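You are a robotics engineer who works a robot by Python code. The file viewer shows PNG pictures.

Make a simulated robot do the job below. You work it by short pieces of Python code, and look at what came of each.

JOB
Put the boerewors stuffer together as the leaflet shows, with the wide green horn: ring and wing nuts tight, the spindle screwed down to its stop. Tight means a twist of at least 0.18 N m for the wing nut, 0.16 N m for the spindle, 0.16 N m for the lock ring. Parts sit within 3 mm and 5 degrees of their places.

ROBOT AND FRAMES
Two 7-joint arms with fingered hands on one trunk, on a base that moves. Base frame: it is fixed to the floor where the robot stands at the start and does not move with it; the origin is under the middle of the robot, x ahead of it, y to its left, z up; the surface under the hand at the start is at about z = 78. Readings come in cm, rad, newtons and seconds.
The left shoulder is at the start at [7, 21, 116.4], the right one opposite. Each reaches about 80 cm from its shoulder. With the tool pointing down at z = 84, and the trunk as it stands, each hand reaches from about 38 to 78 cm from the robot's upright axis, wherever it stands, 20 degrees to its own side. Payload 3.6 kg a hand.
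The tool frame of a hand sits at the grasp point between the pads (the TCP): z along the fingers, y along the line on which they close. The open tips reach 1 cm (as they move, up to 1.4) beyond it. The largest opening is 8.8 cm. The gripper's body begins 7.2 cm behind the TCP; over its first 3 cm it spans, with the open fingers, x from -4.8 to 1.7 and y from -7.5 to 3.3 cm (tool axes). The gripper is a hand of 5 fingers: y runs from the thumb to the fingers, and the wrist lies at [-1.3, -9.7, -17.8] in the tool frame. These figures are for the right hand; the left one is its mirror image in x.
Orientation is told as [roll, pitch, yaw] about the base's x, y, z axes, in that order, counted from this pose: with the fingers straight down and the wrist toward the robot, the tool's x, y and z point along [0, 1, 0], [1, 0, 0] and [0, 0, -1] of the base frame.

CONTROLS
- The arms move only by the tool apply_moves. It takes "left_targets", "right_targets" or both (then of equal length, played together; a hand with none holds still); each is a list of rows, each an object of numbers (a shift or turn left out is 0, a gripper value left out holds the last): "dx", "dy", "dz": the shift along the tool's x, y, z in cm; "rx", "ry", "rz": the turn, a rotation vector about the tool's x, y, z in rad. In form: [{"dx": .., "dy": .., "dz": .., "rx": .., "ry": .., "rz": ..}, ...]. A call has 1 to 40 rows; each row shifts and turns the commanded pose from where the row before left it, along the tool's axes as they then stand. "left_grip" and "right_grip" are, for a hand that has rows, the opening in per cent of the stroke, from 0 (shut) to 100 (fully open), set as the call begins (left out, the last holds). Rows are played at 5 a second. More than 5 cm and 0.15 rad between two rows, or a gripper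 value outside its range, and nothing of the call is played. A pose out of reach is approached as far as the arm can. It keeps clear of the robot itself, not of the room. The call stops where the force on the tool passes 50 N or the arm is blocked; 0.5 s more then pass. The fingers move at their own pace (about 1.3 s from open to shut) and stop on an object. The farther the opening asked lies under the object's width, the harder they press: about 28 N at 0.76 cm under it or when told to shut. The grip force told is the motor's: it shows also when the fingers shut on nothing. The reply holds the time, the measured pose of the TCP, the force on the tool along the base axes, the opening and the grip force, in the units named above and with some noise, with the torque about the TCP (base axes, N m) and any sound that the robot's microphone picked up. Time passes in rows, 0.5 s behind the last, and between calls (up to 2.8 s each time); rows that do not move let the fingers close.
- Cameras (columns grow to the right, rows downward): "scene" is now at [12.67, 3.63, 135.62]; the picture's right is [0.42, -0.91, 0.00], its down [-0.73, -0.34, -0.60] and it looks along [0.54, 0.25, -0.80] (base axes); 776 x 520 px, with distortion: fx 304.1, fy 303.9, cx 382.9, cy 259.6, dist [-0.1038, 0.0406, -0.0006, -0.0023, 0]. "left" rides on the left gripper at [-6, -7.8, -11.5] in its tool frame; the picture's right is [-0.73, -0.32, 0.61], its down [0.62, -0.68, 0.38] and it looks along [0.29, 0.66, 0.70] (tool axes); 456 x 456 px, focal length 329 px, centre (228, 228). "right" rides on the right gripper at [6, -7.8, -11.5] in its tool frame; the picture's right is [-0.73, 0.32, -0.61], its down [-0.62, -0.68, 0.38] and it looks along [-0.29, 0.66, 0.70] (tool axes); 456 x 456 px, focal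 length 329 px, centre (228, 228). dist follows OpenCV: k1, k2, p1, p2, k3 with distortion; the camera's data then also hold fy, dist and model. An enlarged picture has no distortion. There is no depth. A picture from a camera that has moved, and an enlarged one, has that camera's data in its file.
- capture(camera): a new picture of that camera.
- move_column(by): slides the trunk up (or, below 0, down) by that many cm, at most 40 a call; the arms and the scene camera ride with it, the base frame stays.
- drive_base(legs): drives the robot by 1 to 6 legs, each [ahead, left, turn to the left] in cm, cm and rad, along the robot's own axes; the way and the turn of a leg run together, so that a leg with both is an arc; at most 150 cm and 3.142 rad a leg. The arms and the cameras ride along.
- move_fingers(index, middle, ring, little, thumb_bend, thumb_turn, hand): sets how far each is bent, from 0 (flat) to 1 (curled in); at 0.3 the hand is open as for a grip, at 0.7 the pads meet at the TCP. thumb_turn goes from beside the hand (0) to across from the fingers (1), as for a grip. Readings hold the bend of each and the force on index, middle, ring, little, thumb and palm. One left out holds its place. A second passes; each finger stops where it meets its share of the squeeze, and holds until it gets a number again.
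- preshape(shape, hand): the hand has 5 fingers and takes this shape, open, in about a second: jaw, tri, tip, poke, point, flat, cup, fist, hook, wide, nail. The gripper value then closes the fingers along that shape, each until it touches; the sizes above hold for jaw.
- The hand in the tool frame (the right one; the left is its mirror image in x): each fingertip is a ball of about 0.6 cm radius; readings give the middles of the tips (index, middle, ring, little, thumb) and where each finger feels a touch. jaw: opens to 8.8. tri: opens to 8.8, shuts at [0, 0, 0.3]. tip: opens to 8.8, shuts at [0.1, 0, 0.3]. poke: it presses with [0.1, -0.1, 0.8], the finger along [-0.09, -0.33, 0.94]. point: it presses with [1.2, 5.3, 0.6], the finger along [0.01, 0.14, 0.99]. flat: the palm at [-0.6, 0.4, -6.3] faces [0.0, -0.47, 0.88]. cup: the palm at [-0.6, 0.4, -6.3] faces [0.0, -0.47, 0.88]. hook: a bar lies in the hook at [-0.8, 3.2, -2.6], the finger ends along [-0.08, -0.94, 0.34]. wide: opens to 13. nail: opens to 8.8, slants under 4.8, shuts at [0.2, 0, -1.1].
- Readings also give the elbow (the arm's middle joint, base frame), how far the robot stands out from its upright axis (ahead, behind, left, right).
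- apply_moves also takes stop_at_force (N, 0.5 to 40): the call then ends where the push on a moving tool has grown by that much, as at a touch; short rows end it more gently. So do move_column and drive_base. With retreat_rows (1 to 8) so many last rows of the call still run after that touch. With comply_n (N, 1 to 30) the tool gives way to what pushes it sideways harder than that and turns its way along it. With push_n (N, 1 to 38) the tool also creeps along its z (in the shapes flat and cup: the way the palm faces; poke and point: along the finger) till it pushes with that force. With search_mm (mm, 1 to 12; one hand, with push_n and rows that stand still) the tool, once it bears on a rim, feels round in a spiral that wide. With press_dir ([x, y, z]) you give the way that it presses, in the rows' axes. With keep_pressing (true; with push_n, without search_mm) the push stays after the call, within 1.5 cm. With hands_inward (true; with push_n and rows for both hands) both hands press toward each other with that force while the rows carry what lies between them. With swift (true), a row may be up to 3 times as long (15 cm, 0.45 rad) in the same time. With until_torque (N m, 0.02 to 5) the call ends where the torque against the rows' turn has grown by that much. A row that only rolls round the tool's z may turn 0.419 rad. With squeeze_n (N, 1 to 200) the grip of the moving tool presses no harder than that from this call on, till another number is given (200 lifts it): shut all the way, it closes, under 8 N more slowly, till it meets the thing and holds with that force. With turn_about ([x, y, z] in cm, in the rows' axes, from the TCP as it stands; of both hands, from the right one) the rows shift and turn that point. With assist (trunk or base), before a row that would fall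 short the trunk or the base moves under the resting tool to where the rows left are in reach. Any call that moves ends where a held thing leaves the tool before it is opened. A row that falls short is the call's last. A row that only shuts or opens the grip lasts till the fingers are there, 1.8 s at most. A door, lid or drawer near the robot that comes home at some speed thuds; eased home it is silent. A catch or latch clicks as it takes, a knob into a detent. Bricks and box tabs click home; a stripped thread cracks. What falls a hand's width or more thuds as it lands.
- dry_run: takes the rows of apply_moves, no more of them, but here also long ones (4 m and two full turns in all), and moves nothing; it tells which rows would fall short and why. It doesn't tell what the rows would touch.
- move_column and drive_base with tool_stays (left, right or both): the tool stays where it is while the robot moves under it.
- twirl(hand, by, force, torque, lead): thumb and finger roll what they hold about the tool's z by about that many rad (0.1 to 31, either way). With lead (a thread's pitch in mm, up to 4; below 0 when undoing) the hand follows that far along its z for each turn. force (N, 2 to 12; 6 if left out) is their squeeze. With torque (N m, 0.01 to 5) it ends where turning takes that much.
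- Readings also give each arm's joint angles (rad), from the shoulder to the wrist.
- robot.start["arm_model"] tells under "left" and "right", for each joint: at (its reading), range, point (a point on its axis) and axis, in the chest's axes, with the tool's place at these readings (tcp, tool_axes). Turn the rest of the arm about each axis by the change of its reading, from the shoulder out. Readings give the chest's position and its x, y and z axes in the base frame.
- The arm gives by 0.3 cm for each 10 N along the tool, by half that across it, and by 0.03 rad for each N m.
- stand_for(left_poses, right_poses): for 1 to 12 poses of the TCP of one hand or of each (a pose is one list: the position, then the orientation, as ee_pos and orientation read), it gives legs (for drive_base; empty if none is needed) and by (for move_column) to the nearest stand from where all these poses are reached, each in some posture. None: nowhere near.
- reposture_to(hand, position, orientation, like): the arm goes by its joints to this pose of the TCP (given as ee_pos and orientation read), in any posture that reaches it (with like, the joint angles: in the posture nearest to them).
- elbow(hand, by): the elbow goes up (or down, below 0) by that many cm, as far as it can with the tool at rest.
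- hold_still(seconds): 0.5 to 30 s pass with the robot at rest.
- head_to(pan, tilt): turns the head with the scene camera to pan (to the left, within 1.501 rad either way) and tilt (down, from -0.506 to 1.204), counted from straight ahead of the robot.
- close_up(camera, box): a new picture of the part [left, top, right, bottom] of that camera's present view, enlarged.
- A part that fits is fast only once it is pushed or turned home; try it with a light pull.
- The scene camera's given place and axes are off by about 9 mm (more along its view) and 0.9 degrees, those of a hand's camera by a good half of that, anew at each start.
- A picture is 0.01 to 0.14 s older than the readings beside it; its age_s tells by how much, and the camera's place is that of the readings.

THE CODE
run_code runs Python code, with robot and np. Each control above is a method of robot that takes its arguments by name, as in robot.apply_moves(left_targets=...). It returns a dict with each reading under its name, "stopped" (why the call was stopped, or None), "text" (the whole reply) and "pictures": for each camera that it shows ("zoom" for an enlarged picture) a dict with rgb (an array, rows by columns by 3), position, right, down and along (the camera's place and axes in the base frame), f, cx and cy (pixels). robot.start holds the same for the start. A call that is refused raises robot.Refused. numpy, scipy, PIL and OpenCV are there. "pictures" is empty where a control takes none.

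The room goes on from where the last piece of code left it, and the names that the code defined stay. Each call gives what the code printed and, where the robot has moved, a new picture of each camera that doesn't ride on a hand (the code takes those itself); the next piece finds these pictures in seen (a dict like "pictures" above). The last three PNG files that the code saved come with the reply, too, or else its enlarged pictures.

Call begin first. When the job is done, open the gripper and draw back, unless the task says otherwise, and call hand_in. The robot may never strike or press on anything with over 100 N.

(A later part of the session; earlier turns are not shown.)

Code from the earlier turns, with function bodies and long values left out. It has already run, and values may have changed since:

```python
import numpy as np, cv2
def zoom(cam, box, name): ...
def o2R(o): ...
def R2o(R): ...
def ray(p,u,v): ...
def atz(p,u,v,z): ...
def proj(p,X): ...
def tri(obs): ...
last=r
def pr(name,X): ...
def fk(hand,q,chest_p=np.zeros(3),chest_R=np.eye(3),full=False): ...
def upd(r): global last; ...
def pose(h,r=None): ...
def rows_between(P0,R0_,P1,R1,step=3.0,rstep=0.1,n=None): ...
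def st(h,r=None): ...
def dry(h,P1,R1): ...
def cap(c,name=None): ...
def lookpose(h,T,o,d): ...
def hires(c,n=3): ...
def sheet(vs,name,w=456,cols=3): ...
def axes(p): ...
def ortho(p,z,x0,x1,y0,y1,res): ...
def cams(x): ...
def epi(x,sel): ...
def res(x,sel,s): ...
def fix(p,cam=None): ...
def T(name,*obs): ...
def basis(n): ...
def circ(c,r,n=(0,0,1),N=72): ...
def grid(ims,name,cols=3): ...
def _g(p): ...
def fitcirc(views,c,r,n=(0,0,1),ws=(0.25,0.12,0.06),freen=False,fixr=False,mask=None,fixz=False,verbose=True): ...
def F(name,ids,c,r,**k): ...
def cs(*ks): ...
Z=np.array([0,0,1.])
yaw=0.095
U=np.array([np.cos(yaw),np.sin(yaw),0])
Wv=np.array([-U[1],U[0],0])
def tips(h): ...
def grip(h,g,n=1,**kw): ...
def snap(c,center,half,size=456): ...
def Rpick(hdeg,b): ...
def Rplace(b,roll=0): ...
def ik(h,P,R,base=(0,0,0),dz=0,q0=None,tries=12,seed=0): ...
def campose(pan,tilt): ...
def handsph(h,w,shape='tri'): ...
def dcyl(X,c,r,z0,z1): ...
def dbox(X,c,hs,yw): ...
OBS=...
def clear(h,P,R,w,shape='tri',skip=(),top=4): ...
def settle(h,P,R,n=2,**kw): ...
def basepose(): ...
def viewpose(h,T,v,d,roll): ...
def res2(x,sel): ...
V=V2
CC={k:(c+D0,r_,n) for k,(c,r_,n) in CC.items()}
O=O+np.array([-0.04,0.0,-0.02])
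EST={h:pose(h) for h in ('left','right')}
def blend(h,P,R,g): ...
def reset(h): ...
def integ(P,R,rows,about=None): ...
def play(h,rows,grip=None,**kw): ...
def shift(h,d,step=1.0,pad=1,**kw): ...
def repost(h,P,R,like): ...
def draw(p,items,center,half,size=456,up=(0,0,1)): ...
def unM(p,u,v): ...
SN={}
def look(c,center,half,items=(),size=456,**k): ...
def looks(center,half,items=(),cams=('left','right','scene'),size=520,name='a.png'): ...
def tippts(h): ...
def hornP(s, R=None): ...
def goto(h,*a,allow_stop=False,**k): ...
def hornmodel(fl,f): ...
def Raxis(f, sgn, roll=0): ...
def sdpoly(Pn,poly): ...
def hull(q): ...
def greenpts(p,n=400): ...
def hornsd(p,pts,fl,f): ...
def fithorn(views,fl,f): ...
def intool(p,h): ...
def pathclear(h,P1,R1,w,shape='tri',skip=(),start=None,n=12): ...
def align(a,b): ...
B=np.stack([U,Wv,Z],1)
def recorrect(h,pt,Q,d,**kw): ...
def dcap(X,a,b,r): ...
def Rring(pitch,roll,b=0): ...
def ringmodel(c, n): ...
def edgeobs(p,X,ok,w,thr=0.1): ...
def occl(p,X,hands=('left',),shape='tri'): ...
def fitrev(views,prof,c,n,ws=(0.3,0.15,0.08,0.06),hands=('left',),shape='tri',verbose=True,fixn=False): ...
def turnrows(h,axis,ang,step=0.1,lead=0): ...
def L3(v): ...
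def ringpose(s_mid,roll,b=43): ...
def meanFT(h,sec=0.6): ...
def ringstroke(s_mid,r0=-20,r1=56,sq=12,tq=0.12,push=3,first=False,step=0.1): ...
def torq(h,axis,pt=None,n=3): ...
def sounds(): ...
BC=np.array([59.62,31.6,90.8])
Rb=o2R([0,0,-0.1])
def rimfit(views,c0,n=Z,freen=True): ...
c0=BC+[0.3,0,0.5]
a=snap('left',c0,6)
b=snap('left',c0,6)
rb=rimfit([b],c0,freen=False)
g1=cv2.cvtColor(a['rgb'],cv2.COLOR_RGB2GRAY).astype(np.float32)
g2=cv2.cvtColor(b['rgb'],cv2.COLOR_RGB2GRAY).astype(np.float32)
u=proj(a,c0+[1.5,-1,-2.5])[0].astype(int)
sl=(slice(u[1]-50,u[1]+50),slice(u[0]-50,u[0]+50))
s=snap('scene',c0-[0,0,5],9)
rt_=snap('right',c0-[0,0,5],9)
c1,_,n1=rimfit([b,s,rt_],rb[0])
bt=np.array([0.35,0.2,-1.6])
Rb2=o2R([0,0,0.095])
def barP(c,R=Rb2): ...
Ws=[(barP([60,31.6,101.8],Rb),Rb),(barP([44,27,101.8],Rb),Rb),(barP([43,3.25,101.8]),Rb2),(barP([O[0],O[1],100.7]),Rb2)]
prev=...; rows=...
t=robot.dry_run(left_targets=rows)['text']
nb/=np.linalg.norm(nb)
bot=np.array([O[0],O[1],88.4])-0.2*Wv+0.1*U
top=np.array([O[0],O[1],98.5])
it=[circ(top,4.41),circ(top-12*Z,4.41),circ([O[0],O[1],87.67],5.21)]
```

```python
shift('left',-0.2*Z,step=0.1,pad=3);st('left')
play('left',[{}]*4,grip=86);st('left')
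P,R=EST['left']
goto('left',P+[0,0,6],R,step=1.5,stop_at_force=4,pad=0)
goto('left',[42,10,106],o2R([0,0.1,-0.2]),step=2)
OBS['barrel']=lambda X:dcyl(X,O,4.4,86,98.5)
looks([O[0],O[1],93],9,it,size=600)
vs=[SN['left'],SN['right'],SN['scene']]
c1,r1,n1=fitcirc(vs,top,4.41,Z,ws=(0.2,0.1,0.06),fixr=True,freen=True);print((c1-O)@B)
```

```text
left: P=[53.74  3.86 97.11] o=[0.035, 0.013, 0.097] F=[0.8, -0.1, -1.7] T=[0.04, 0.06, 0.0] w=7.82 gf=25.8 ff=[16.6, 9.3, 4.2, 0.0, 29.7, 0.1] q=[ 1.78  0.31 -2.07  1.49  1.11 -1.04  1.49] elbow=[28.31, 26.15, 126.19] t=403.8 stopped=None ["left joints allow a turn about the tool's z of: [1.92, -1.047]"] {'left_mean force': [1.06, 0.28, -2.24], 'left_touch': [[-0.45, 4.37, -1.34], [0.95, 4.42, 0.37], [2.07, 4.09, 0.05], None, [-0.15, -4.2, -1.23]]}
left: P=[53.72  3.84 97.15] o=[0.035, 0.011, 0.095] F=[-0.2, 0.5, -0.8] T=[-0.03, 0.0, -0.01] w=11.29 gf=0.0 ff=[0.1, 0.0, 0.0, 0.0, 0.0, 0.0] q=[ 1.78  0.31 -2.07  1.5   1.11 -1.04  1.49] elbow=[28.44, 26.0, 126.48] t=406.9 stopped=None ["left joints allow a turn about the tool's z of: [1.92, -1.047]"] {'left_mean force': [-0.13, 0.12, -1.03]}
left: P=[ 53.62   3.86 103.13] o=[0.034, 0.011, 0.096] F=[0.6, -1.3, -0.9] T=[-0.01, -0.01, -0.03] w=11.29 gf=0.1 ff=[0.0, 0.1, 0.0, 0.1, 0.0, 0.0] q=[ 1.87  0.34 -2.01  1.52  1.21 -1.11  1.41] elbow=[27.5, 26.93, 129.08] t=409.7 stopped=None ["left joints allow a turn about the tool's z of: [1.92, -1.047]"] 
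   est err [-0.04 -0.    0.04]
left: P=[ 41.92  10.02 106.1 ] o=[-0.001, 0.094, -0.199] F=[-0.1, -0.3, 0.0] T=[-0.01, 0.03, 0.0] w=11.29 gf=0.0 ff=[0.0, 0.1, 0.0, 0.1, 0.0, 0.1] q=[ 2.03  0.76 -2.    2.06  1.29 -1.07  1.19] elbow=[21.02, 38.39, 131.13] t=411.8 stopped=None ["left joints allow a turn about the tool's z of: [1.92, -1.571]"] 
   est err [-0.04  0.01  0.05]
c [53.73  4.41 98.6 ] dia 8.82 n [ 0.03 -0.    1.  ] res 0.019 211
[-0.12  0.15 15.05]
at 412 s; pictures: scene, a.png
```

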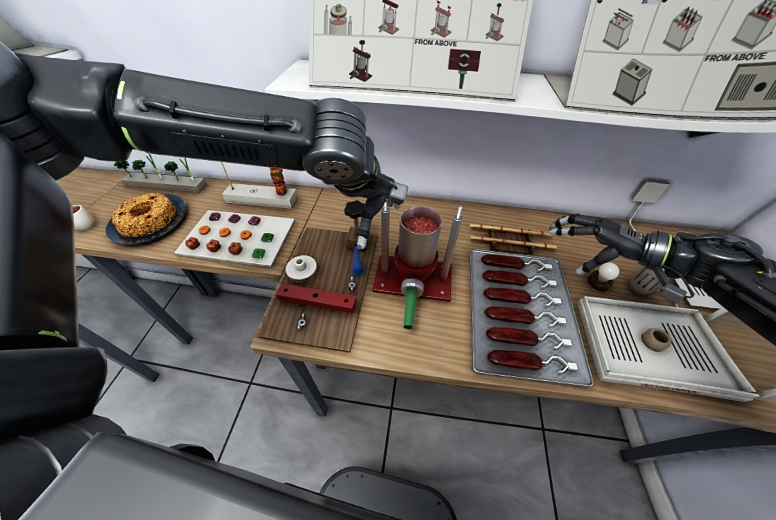

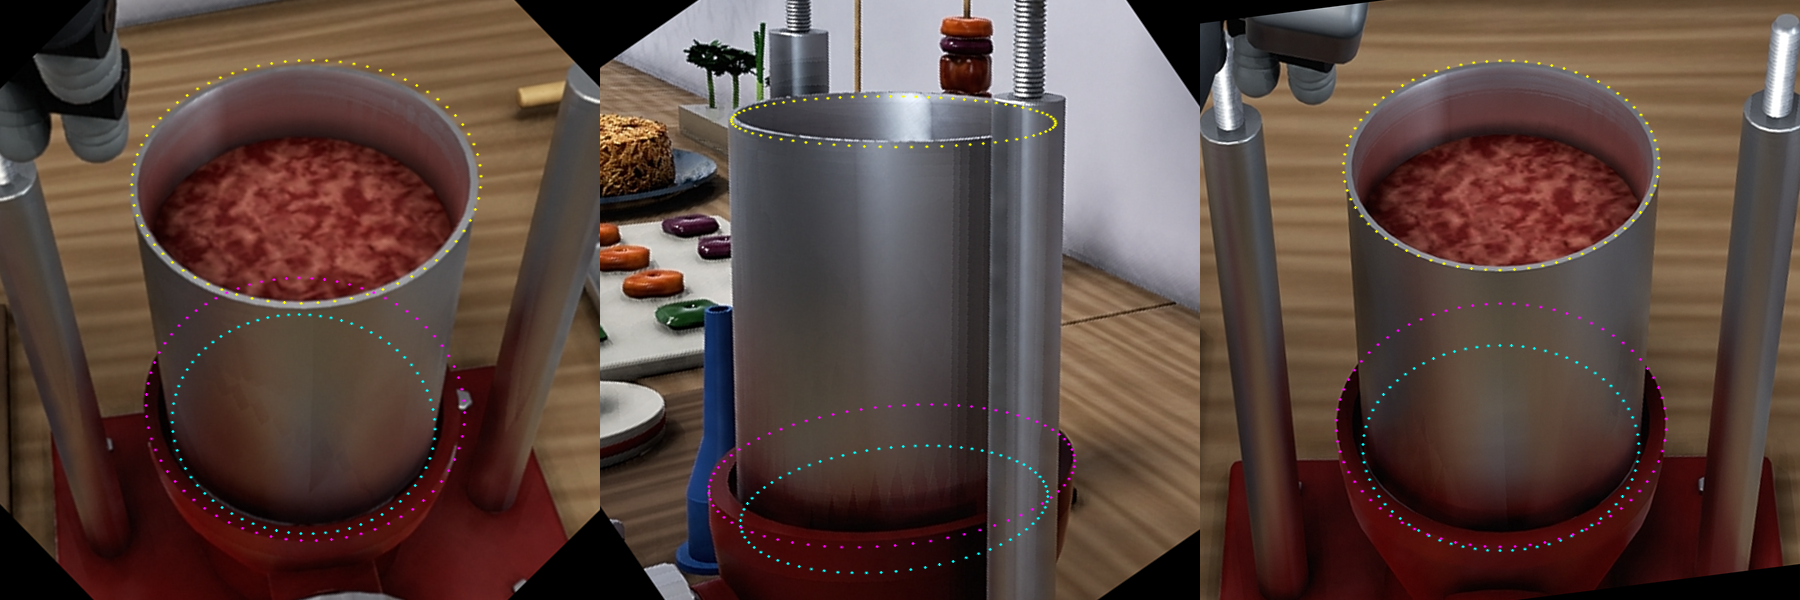

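```python
upd(robot.preshape(shape='tri',hand='left'))
PC=CC['piston disc'][0].copy();print(PC)
Rp=o2R([0,0,-0.2]);Pp=np.array([PC[0],PC[1],81.65])-Rp@[0,-0.2,0]
print(clear('left',Pp,Rp,4.6,skip=('piston',)))
goto('left',[44,30,100],Rp,step=2.5,grip=54,pad=0)
goto('left',Pp+[0,0,3],Rp,step=2.5,pad=0)
goto('left',Pp,Rp,step=0.7,stop_at_force=3)
play('left',[{}]*4,grip=0,squeeze_n=7);st('left')
play('left',[{}]*1,grip=0,squeeze_n=14)
goto('left',Pp+[0,0,0.8],Rp,step=0.4,pad=3)
def pistonmodel(c,n=Z): return [circ(c,4.0,n),circ(c-1.55*n,4.0,n),circ(c+2.22*n,1.39,n)]
looks(PC+[0,0,1],6,pistonmodel(PC+[0,0,.8]),cams=('left','scene'),size=600)
PPROF=[(0,4.0,[(1,0)]),(2.22,0.86,[(1,0)])]
c1,n1=fitrev([SN['left'],SN['scene']],PPROF,PC+[0,0,.8],Z)
P,R=pose('left');pt_=R.T@(c1-P);pn_=R.T@n1;print(pt_,pn_)
```

```text
[48.43 33.13 80.31]
[('board', 1.85, 10), ('table', 2.65, 10), ('table2', 2.69, 10), ('bar', 3.08, 11)]
left: P=[43.96 29.94 99.88] o=[0.001, 0.001, -0.198] F=[-0.4, 0.5, 0.7] T=[-0.02, -0.05, -0.01] w=4.64 gf=0.1 ff=[0.1, 0.1, 0.0, 0.0, 0.1, 0.0] q=[ 1.96  1.28 -2.15  1.96  1.23 -0.79  0.63] elbow=[9.68, 47.6, 124.21] t=416.3 stopped=None ["left joints allow a turn about the tool's z of: [1.571, -1.745]"] 
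   est err [-0.02 -0.03 -0.06]
left: P=[48.5  33.01 84.62] o=[-0.001, 0.003, -0.2] F=[0.3, 0.4, 0.4] T=[-0.01, -0.03, -0.03] w=4.63 gf=0.1 ff=[0.1, 0.0, 0.0, 0.0, 0.1, 0.0] q=[ 1.55  1.05 -2.15  1.53  1.14 -0.38  0.64] elbow=[16.16, 44.67, 118.88] t=418.1 stopped=None ["left joints allow a turn about the tool's z of: [0.0, -2.269]"] 
   est err [-0.06 -0.04 -0.02]
left: P=[48.67 33.16 81.68] o=[0.001, 0.001, -0.198] F=[0.7, 0.0, -0.4] T=[0.01, 0.02, 0.03] w=4.63 gf=0.1 ff=[0.0, 0.0, 0.0, 0.0, 0.0, 0.0] q=[ 1.45  1.01 -2.12  1.45  1.08 -0.32  0.68] elbow=[16.78, 43.64, 117.48] t=419.8 stopped=None ["left joints allow a turn about the tool's z of: [0.0, -2.269]"] 
   est err [0.01 0.02 0.01]
left: P=[48.67 33.15 81.66] o=[0.001, 0.001, -0.198] F=[-0.8, 0.9, 0.1] T=[-0.01, -0.03, 0.0] w=2.02 gf=6.6 ff=[4.0, 1.5, 0.0, 0.1, 5.5, 0.0] q=[ 1.45  1.01 -2.12  1.45  1.08 -0.32  0.68] elbow=[16.78, 43.64, 117.48] t=422.5 stopped=None ["left joints allow a turn about the tool's z of: [0.0, -2.269]"] {'left_mean force': [0.09, 0.06, -0.05], 'left_touch': [[-0.7, 1.13, 0.36], [0.58, 1.01, 0.36], None, None, [-0.07, -1.42, 0.18]]}
left: P=[48.64 33.19 82.52] o=[0.001, 0.001, -0.198] F=[-0.3, 0.9, -1.1] T=[0.01, 0.01, 0.06] w=1.83 gf=14.1 ff=[8.3, 5.7, 0.1, 0.0, 13.3, 0.1] q=[ 1.48  1.02 -2.12  1.47  1.1  -0.34  0.66] elbow=[16.47, 43.85, 117.58] t=424.3 stopped=None ["left joints allow a turn about the tool's z of: [0.0, -2.269]"] {'left_mean force': [0.0, 0.15, -0.74], 'left_touch': [[-0.68, 1.15, 0.32], [0.47, 1.06, 0.42], None, None, [-0.16, -1.45, 0.18]]}
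   est err [0.01 0.03 0.02]
c [48.44 33.01 81.25] rel [-2.67 29.11 -2.3 ] n [0.007, -0.001, 1.0] res 0.019 224
[-0.22 -0.16  1.27] [ 0.    0.01 -1.  ]
at 424 s; pictures: scene, a.png
```

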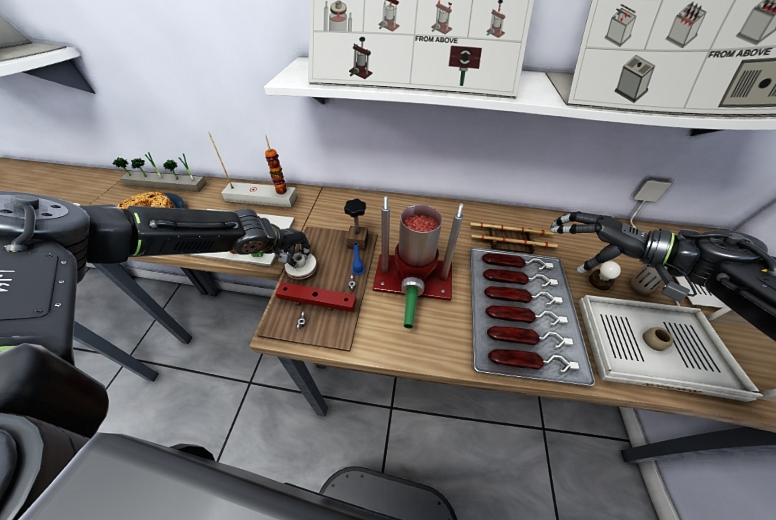

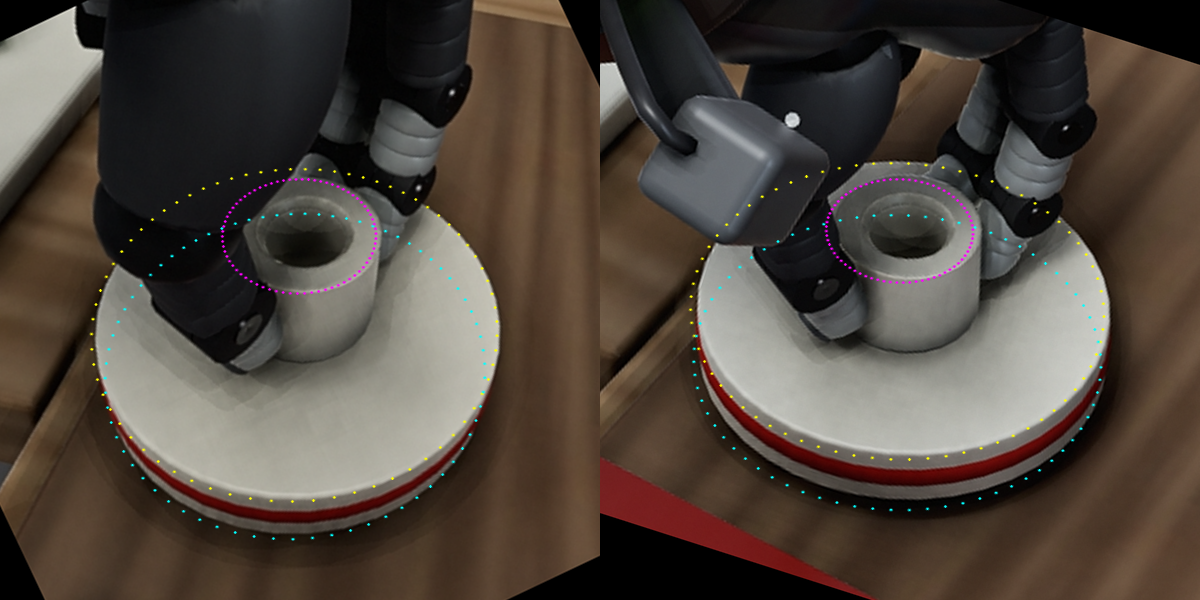

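```python
Rq=o2R([0,0,0.0]);BT=np.array([53.82,4.33,98.55])
def pisP(c,R=Rq): return np.array(c,float)-R@pt_
Ws=[(pisP([47.5,31,92],Rp),Rp),(pisP([45,17,100.5]),Rq),(pisP([45,6,101]),Rq),(pisP([50,4.0,101]),Rq),(pisP([BT[0],BT[1],100.6]),Rq)]
def runpath(h,Ws,w,shape='tri',skip=(),step=2,rstep=0.1,minclear=1.0,**kw):
    prev=EST[h];rows=[];rd=[]
    for W_ in Ws:
        c=pathclear(h,*W_,w,shape,start=prev,skip=skip);print(c,end=' ');assert c[1]>minclear
        rows+=rows_between(*prev,*W_,step,rstep);rd+=rows_between(*prev,*W_,15,0.4);prev=W_
    t=robot.dry_run(**{h+'_targets':rd})['text'];print(len(rows),t.split('\n')[0])
    assert t.startswith('every row')
    play(h,rows+[{}],**kw);st(h)
    assert not last['stopped']
runpath('left',Ws,2.2,skip=('piston',))
del OBS['piston']
pc=np.array([BT[0],BT[1],100.6])
looks(BT+[0,0,0.8],6.5,pistonmodel(pc)+[circ(BT,4.41)],size=600)
vs=[SN['left'],SN['right'],SN['scene']]
c1,n1=fitrev(vs,PPROF,pc,Z)
```

```text
('board', 2.67, 10) ('postL', 5.19, 2) ('postL', 3.48, 2) ('barrel', 2.85, 0) ('barrel', 2.37, 10) 26 every row is in reach
left: P=[ 53.89   4.38 101.84] o=[-0.001, -0.004, -0.004] F=[0.8, 0.9, -0.6] T=[0.0, -0.02, 0.04] w=1.64 gf=14.6 ff=[8.9, 3.4, 0.1, 0.0, 12.5, 0.0] q=[ 1.74  0.44 -1.86  1.56  1.09 -1.1   1.3 ] elbow=[27.56, 29.64, 125.63] t=430.6 stopped=None ["left joints allow a turn about the tool's z of: [1.745, -1.222]"] {'left_touch': [[-0.73, 1.12, 0.31], [0.64, 0.86, 0.26], None, None, [-0.1, -1.35, 0.21]]}
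c [ 53.45   4.09 100.72] rel [-0.43 -0.15 17.17] n [0.01, 0.005, 1.0] res 0.018 225
at 431 s; pictures: scene, a.png
```

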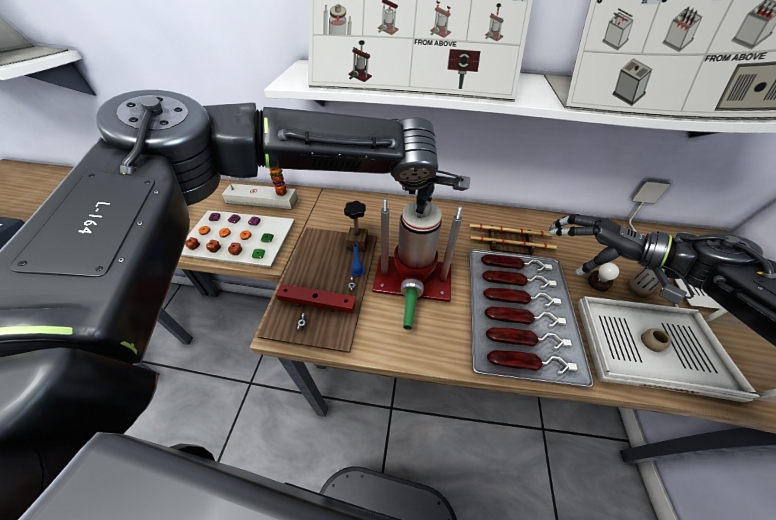

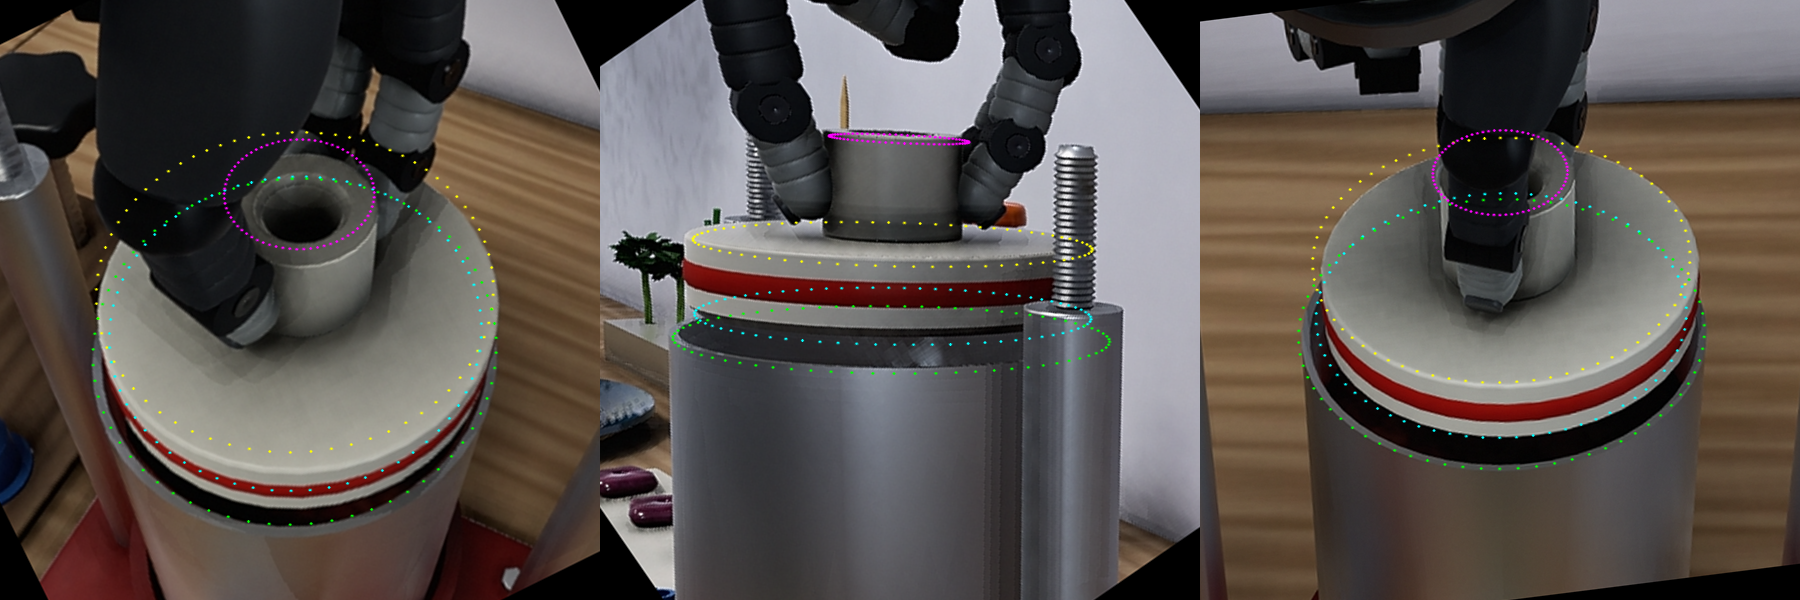

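```python
shift('left',[0.3,0.2,-0.2],step=0.4,pad=0)
shift('left',-3.6*Z,step=0.35,stop_at_force=3,pad=2);st('left')
P,R=pose('left');pc=np.array([BT[0],BT[1],P[2]-1.15])
looks(BT+[0,0,0],6.5,pistonmodel(pc)+[circ(BT,4.41)],size=600)
```

```text
left: P=[ 54.16   4.7  101.03] o=[-0.001, -0.004, -0.004] F=[-1.5, -1.2, 0.3] T=[-0.03, 0.02, 0.03] w=1.71 gf=14.5 ff=[9.5, 3.5, 0.0, 0.0, 13.7, 0.1] q=[ 1.71  0.44 -1.86  1.54  1.07 -1.09  1.29] elbow=[27.72, 29.52, 124.92] t=432.8 stopped=stopped in row 4 (left hand): the force on the tool changed by as much as was asked; the commanded pose now lies on the row's line, as far along as the tool got ["left joints allow a turn about the tool's z of: [1.745, -1.222]", "stopped in row 4 (left hand): the force on the tool changed by as much as was asked; the commanded pose now lies on the row's line, as far along as the tool got"] {'left_touch': [[-0.76, 1.06, 0.31], [0.52, 0.87, 0.35], None, None, [-0.11, -1.5, 0.28]]}
at 433 s; pictures: scene, a.png
```

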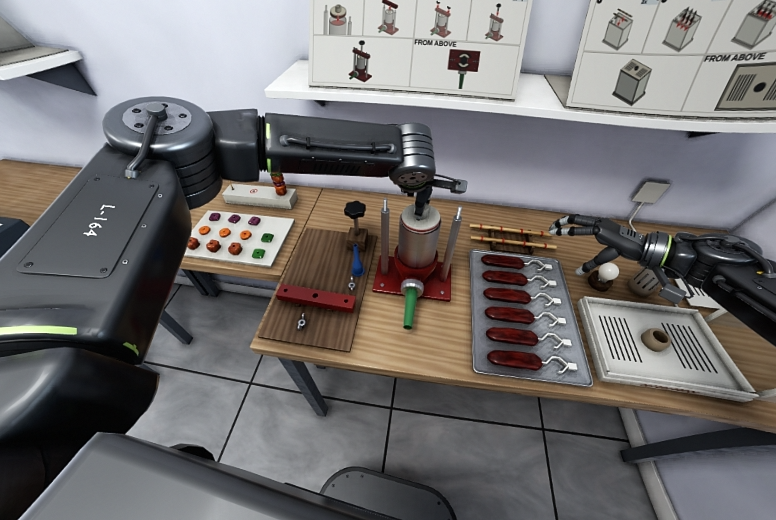

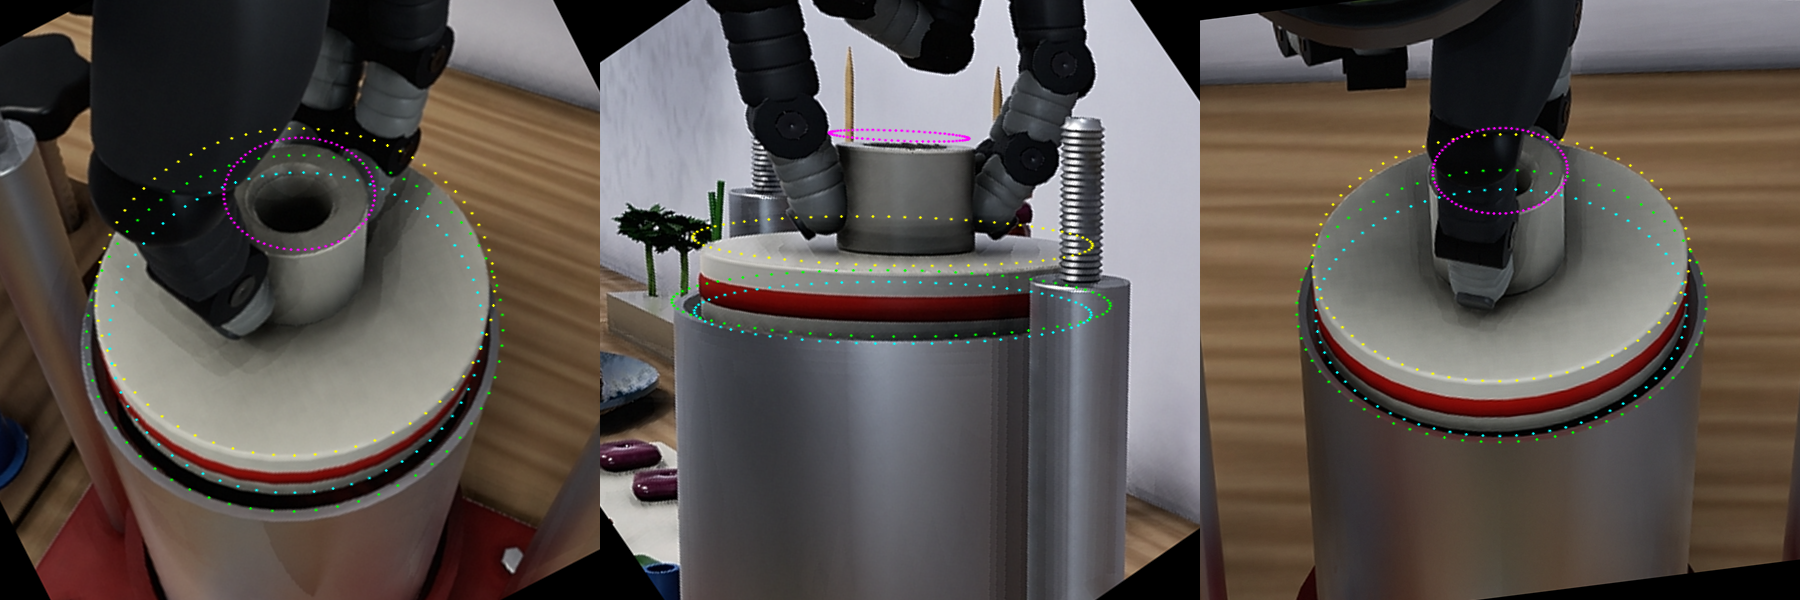

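```python
shift('left',[-0.14,-0.09,0],step=0.4,pad=1);st('left')
shift('left',-2.9*Z,step=0.3,stop_at_force=4,pad=2);st('left')
P,R=pose('left');pc=np.array([BT[0],BT[1],P[2]-1.2])
looks(BT+[0,0,0],6.5,pistonmodel(pc)+[circ(BT,4.41)],size=600)
```

```text
left: P=[ 54.12   4.66 101.05] o=[-0.001, -0.004, -0.004] F=[-0.7, -0.5, -0.6] T=[-0.02, -0.02, -0.02] w=1.67 gf=14.2 ff=[9.8, 4.2, 0.0, 0.0, 13.0, 0.0] q=[ 1.72  0.44 -1.86  1.54  1.07 -1.09  1.29] elbow=[27.72, 29.52, 124.92] t=433.3 stopped=None ["left joints allow a turn about the tool's z of: [1.745, -1.222]"] {'left_touch': [[-0.74, 1.14, 0.35], [0.47, 0.96, 0.33], None, None, [-0.06, -1.44, 0.17]]}
left: P=[54.06  4.63 98.73] o=[-0.001, -0.004, -0.004] F=[-0.7, -0.2, 0.7] T=[0.02, 0.02, 0.0] w=1.77 gf=14.0 ff=[10.2, 3.0, 0.1, 0.0, 13.5, 0.0] q=[ 1.67  0.43 -1.87  1.53  1.02 -1.07  1.32] elbow=[27.83, 29.42, 123.44] t=435.9 stopped=stopped in row 11 (left hand): the force on the tool changed by as much as was asked; the commanded pose now lies on the row's line, as far along as the tool got ["left joints allow a turn about the tool's z of: [1.745, -1.222]", "stopped in row 11 (left hand): the force on the tool changed by as much as was asked; the commanded pose now lies on the row's line, as far along as the tool got"] {'left_touch': [[-0.81, 1.16, 0.33], [0.51, 0.89, 0.27], None, None, [-0.07, -1.5, 0.19]]}
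at 436 s; pictures: scene, a.png
```

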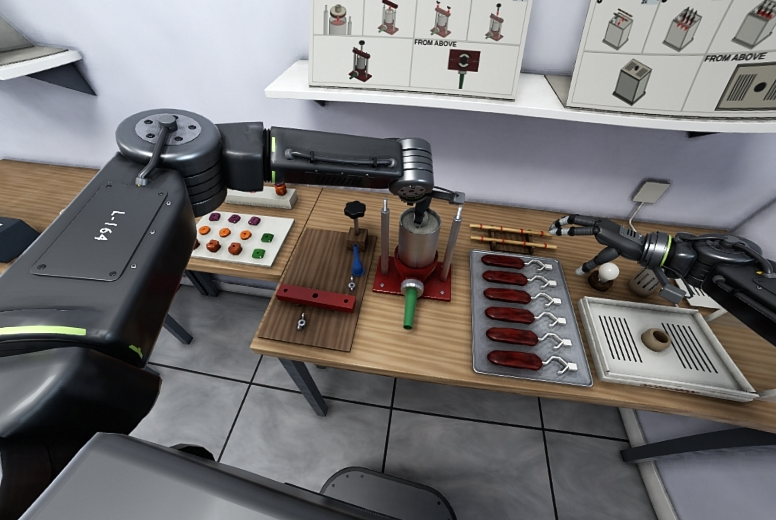

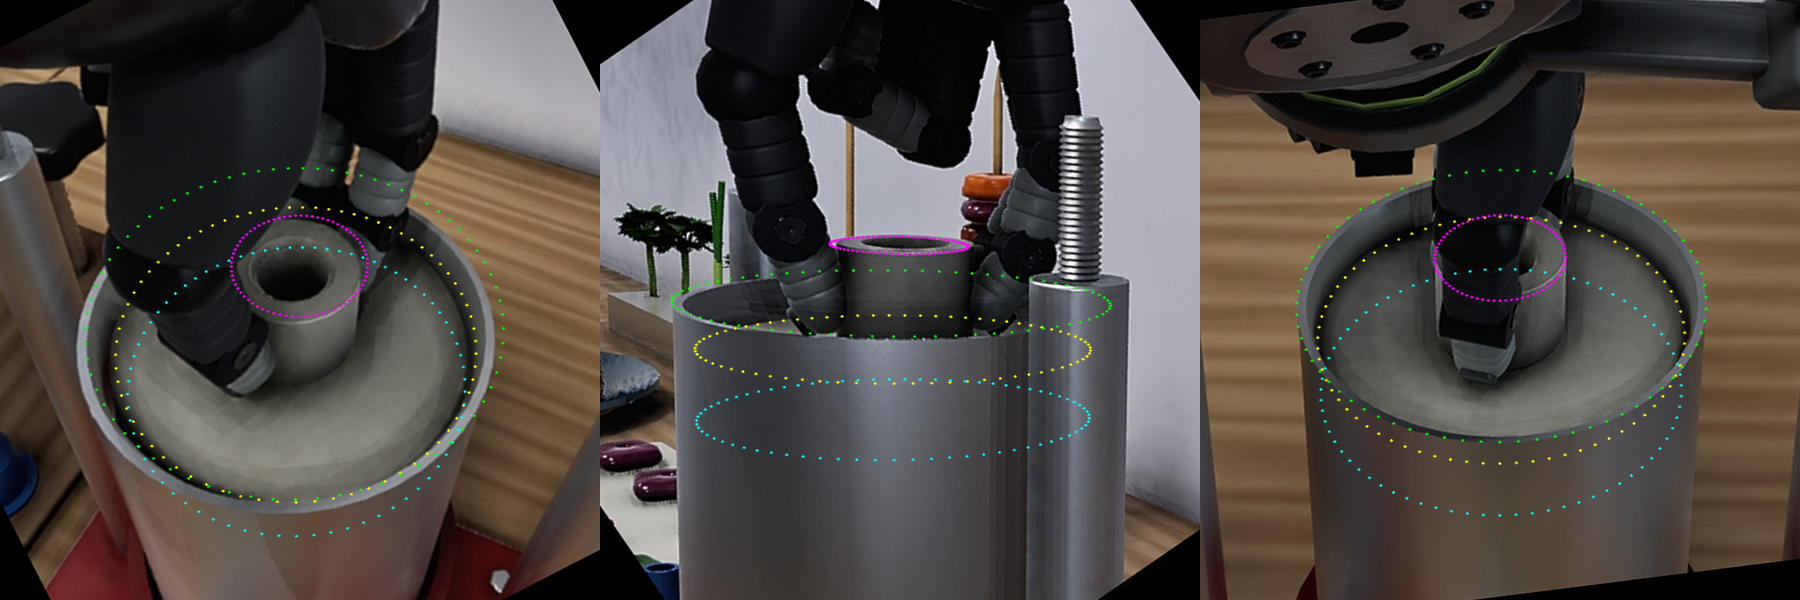

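```python
play('left',[{}]*4,grip=45);st('left')
P,R=EST['left']
goto('left',P+[0,0,5],R,step=1.5,stop_at_force=4,pad=0)
goto('left',[42,7,106],o2R([0,0.1,0]),step=2)
OBS['barrel']=lambda X:np.minimum(dcyl(X,O,4.4,86,98.55),dcyl(X,O,1.4,86,99.8))
pc=np.array([BT[0],BT[1],97.55])
looks(BT,9,pistonmodel(pc)[::2]+[circ(BT,4.41),circ(O+7.5*Wv+Z*16.55,.9),circ(O-7.5*Wv+Z*16.55,.9)],size=600,name='b.png')
vs=[SN['left'],SN['right'],SN['scene']]
hubc,_,_=fitcirc(vs,pc+2.22*Z,1.39,ws=(0.2,0.1,0.06),fixr=True);print((hubc-O)@B)
bL,bC,bR=[CC[k][0] for k in ('barL','barC','barR')]
bv=(bL-bR)/np.linalg.norm(bL-bR);bv[2]=0;bu=np.cross(bv,Z);byaw=np.arctan2(bu[1],bu[0]);print(bC,byaw,np.linalg.norm(bL-bR))
def barmodel(c,u,v,n,w=1.6,l=9.5,t=1.8):
    top=np.array([c+a*w*u+b*l*v for a,b in ((1,1),(1,-1),(-1,-1),(-1,1))])
    return [top,top-t*n]+[circ(c+k*7.5*v,r,n,36) for k,r in ((1,.49),(0,.66),(-1,.49))]
it=barmodel(bC,bu,bv,Z)
grid([draw(V[4],it,bC,11,600),draw(V[11],it,bR,4,600),draw(V[2],it,bL,4,600)],'a.png')
```

```text
left: P=[54.06  4.62 98.71] o=[-0.001, -0.004, -0.004] F=[-0.4, 0.0, 0.7] T=[-0.03, -0.01, -0.01] w=3.86 gf=0.0 ff=[0.0, 0.0, 0.0, 0.1, 0.0, 0.0] q=[ 1.67  0.43 -1.87  1.53  1.02 -1.07  1.32] elbow=[27.83, 29.42, 123.44] t=437.9 stopped=None ["left joints allow a turn about the tool's z of: [1.745, -1.222]"] {'left_mean force': [-0.01, 0.07, 0.47]}
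left: P=[ 54.21   4.68 103.66] o=[-0.001, -0.004, -0.004] F=[0.1, -0.2, -0.1] T=[-0.03, 0.04, -0.02] w=3.86 gf=0.0 ff=[0.0, 0.0, 0.1, 0.0, 0.0, 0.0] q=[ 1.74  0.45 -1.81  1.54  1.11 -1.14  1.25] elbow=[27.4, 29.58, 125.67] t=440.5 stopped=None ["left joints allow a turn about the tool's z of: [1.745, -1.222]"] 
   est err [ 0.05  0.01 -0.02]
left: P=[ 41.93   6.91 106.  ] o=[-0.002, 0.097, -0.001] F=[-0.6, 0.4, 0.6] T=[-0.02, -0.02, 0.02] w=3.86 gf=0.1 ff=[0.0, 0.0, 0.0, 0.0, 0.0, 0.1] q=[ 1.97  0.64 -1.93  2.03  1.25 -1.23  1.47] elbow=[23.46, 35.27, 130.84] t=442.6 stopped=None ["left joints allow a turn about the tool's z of: [2.094, -1.396]"] 
   est err [-0.03 -0.04 -0.  ]
c [53.95  4.34 99.75] dia 2.78 n [-0. -0.  1.] res 0.025 268
[ 0.1   0.05 16.2 ]
[40.12 25.35 81.94] 0.056299144132532834 15.04992503845073
at 443 s; pictures: scene, b.png, a.png
```

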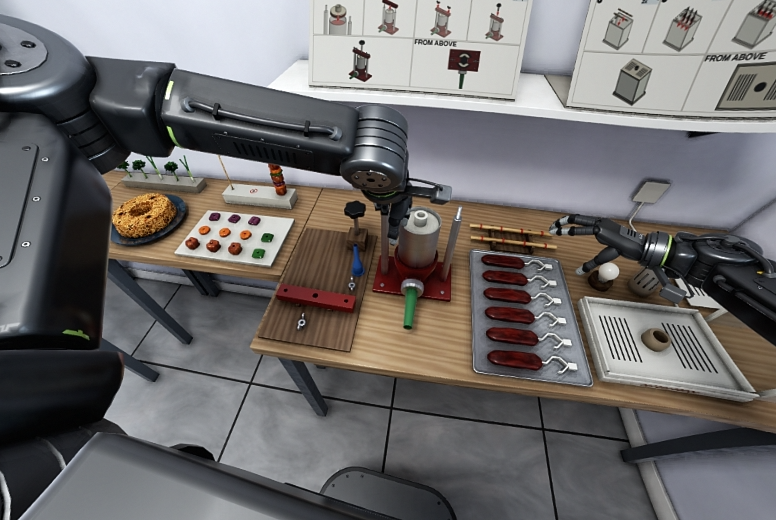

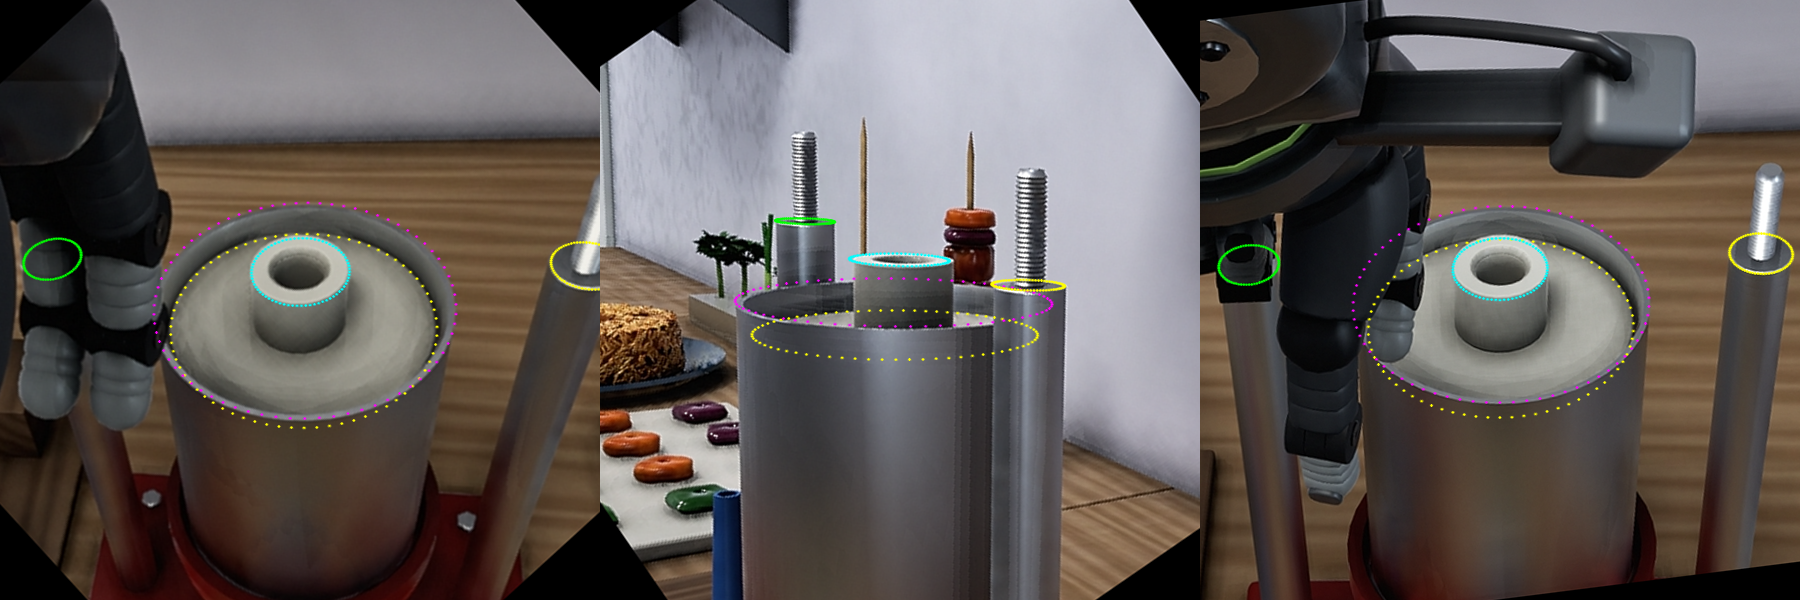

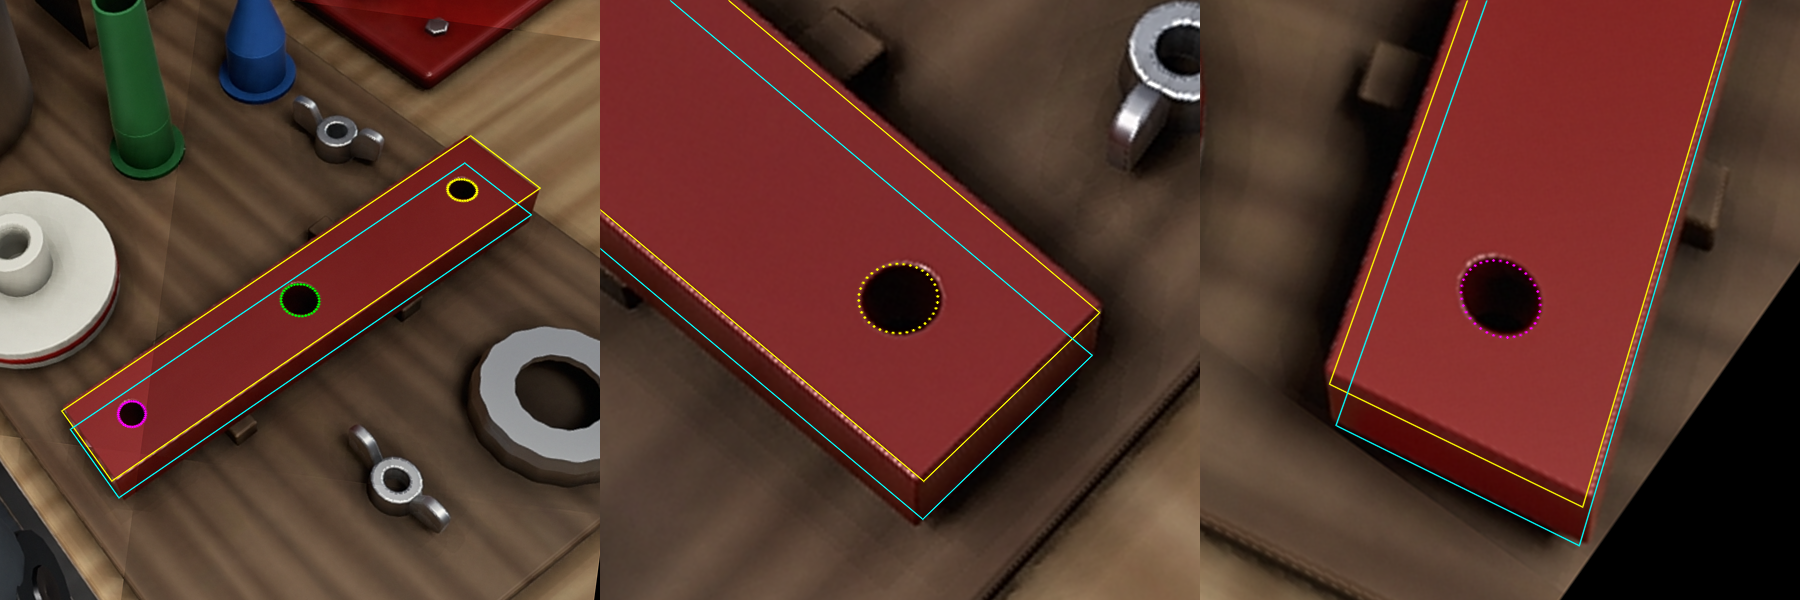

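```python
def barmodel(c,u,v,n,w=1.7,l=9.4,t=2.0):
    top=np.array([c+a*w*u+b*l*v for a,b in ((1,1),(1,-1),(-1,-1),(-1,1))])
    return [top,top-t*n]+[circ(c+k*7.5*v,r,n,36) for k,r in ((1,.49),(0,.66),(-1,.49))]
Rq=o2R([0,0,byaw]);Pq=np.array([bC[0],bC[1],81.25])-Rq@[-0.03,-0.2,0]
print(clear('left',Pq,Rq,5.2,skip=('bar',)))
runpath('left',[(np.array([41,22,98]),Rq),(Pq+[0,0,3],Rq)],5.2,grip=59,step=2.5)
goto('left',Pq,Rq,step=0.7,stop_at_force=3)
play('left',[{}]*4,grip=0,squeeze_n=7);st('left')
play('left',[{}]*1,grip=0,squeeze_n=18)
goto('left',Pq+[0,0,0.9],Rq,step=0.3,pad=4)
looks(bC+[0,0,0.7],11,barmodel(bC+[0,0,.75],bu,bv,Z),cams=('left','scene'),size=800)
```

```text
[('nutA', 0.87, 10), ('board', 1.45, 10), ('table', 2.25, 10), ('nutB', 5.37, 1)]
('postL', 5.93, 2) ('bar', 1.72, 10) 13 every row is in reach
left: P=[40.47 25.63 84.22] o=[0.001, 0.002, 0.053] F=[-0.2, 0.5, 0.4] T=[-0.02, -0.01, -0.01] w=5.09 gf=0.0 ff=[0.1, 0.1, 0.0, 0.0, 0.0, 0.0] q=[ 1.51  1.09 -2.16  1.99  0.45 -0.83  1.56] elbow=[15.21, 45.28, 118.42] t=446.5 stopped=None ["left joints allow a turn about the tool's z of: [0.698, -2.094]"] 
left: P=[40.26 25.36 81.29] o=[0.001, 0.002, 0.053] F=[-1.1, -0.1, -1.1] T=[-0.01, -0.03, 0.01] w=5.09 gf=0.1 ff=[0.1, 0.1, 0.0, 0.0, 0.0, 0.1] q=[ 1.42  1.04 -2.14  1.93  0.37 -0.8   1.63] elbow=[15.93, 44.59, 116.95] t=448.3 stopped=None ["left joints allow a turn about the tool's z of: [0.698, -2.094]"] 
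   est err [-0.02 -0.01  0.01]
left: P=[40.28 25.34 81.24] o=[0.001, 0.002, 0.053] F=[0.5, -0.7, -0.3] T=[-0.04, -0.01, -0.01] w=2.86 gf=6.3 ff=[3.8, 3.0, 0.1, 0.0, 6.2, 0.1] q=[ 1.41  1.04 -2.14  1.93  0.37 -0.8   1.63] elbow=[15.93, 44.59, 116.95] t=450.3 stopped=None ["left joints allow a turn about the tool's z of: [0.698, -2.094]"] {'left_mean force': [0.52, -0.1, -0.02], 'left_touch': [[-0.71, 1.65, 0.43], [0.72, 1.54, 0.33], None, None, [0.0, -1.79, 0.24]]}
left: P=[40.29 25.47 82.26] o=[0.001, 0.002, 0.053] F=[0.0, -0.2, -4.6] T=[-0.02, 0.04, -0.01] w=2.52 gf=18.2 ff=[9.0, 8.3, 0.1, 0.0, 17.2, 0.0] q=[ 1.44  1.06 -2.14  1.95  0.4  -0.81  1.6 ] elbow=[15.84, 44.67, 117.47] t=452.6 stopped=None ["left joints allow a turn about the tool's z of: [0.698, -2.094]"] {'left_mean force': [-0.28, -0.16, -3.84], 'left_touch': [[-0.69, 1.5, 0.43], [0.82, 1.64, 0.29], None, None, [0.02, -1.74, 0.36]]}
   est err [-0.01  0.02  0.03]
at 453 s; pictures: scene, a.png
```

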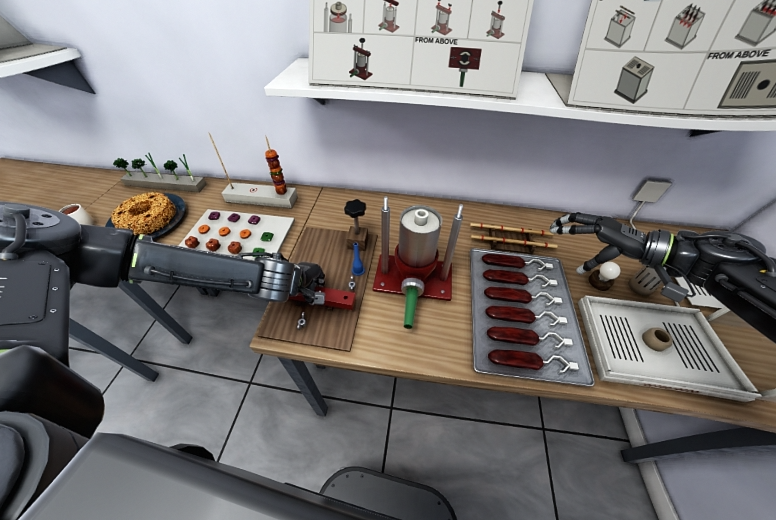

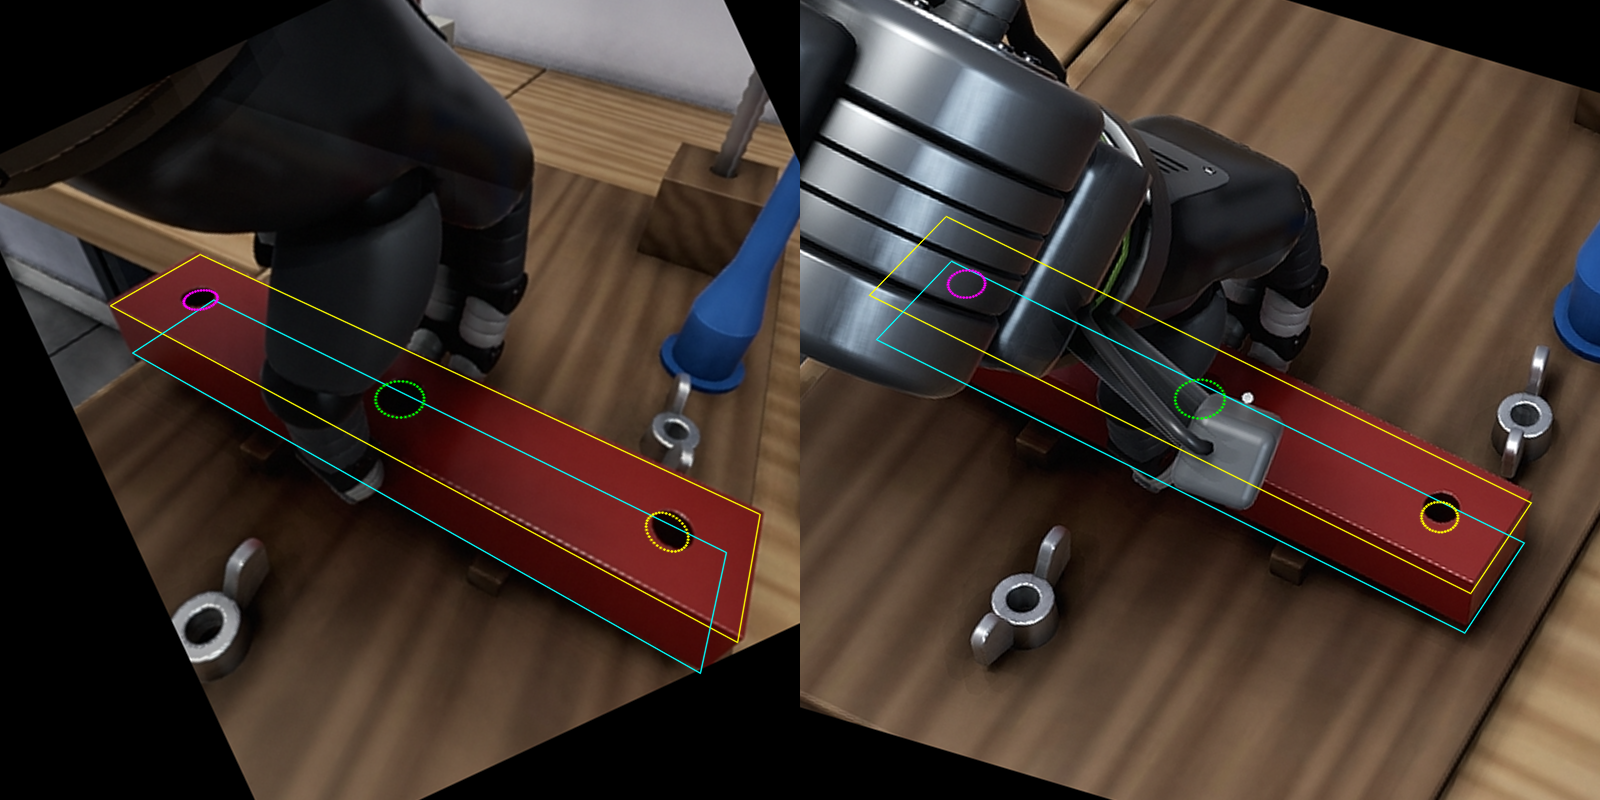

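```python
P,R=EST['left'];bt_=R.T@(np.array([bC[0]+0.05,bC[1],82.8])-P);print(bt_)
Rq2=o2R([0,0,yaw])
def barP(c,R=Rq2): return np.array(c,float)-R@bt_
runpath('left',[(barP([40,24,90],Rq),Rq),(barP([43,10,106.2]),Rq2),(barP([48,4,106.3]),Rq2),(barP([O[0],O[1],106.0]),Rq2),(barP([O[0],O[1],105.6]),Rq2)],3,skip=('bar',),step=2)
del OBS['bar']
SL=np.array([*(O+7.5*Wv)[:2],100.1]);SR=np.array([*(O-7.5*Wv)[:2],100.1])
studs=[circ(SL,.9),circ(SR,.9),circ(SL+3*Z,.35,N=24),circ(SR+3*Z,.35,N=24)]
bc=np.array([O[0],O[1],105.6])
it=barmodel(bc,U,Wv,Z)+studs
ims=[look(c,s+Z*3.6,4,it,520) for s in (SL,SR) for c in ('left','right','scene')]
grid(ims,'a.png')
```

```text
[-0.06 -0.14 -0.62]
('nutA', 2.04, 10) ('postL', 6.04, 2) ('barrel', 5.4, 0) ('barrel', 4.61, 10) ('barrel', 4.21, 10) 23 every row is in reach
left: P=[ 53.95   4.27 104.9 ] o=[-0.001, -0.002, 0.095] F=[0.0, 0.0, -4.0] T=[-0.01, -0.02, 0.0] w=2.36 gf=17.8 ff=[9.4, 8.9, 0.1, 0.0, 18.5, 0.1] q=[ 1.89  0.39 -1.96  1.54  1.22 -1.12  1.38] elbow=[27.23, 28.27, 129.08] t=458.6 stopped=None ["left joints allow a turn about the tool's z of: [1.745, -1.047]"] {'left_touch': [[-0.7, 1.62, 0.41], [0.67, 1.63, 0.3], None, None, [-0.07, -1.78, 0.28]]}
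at 459 s; pictures: scene, a.png
```

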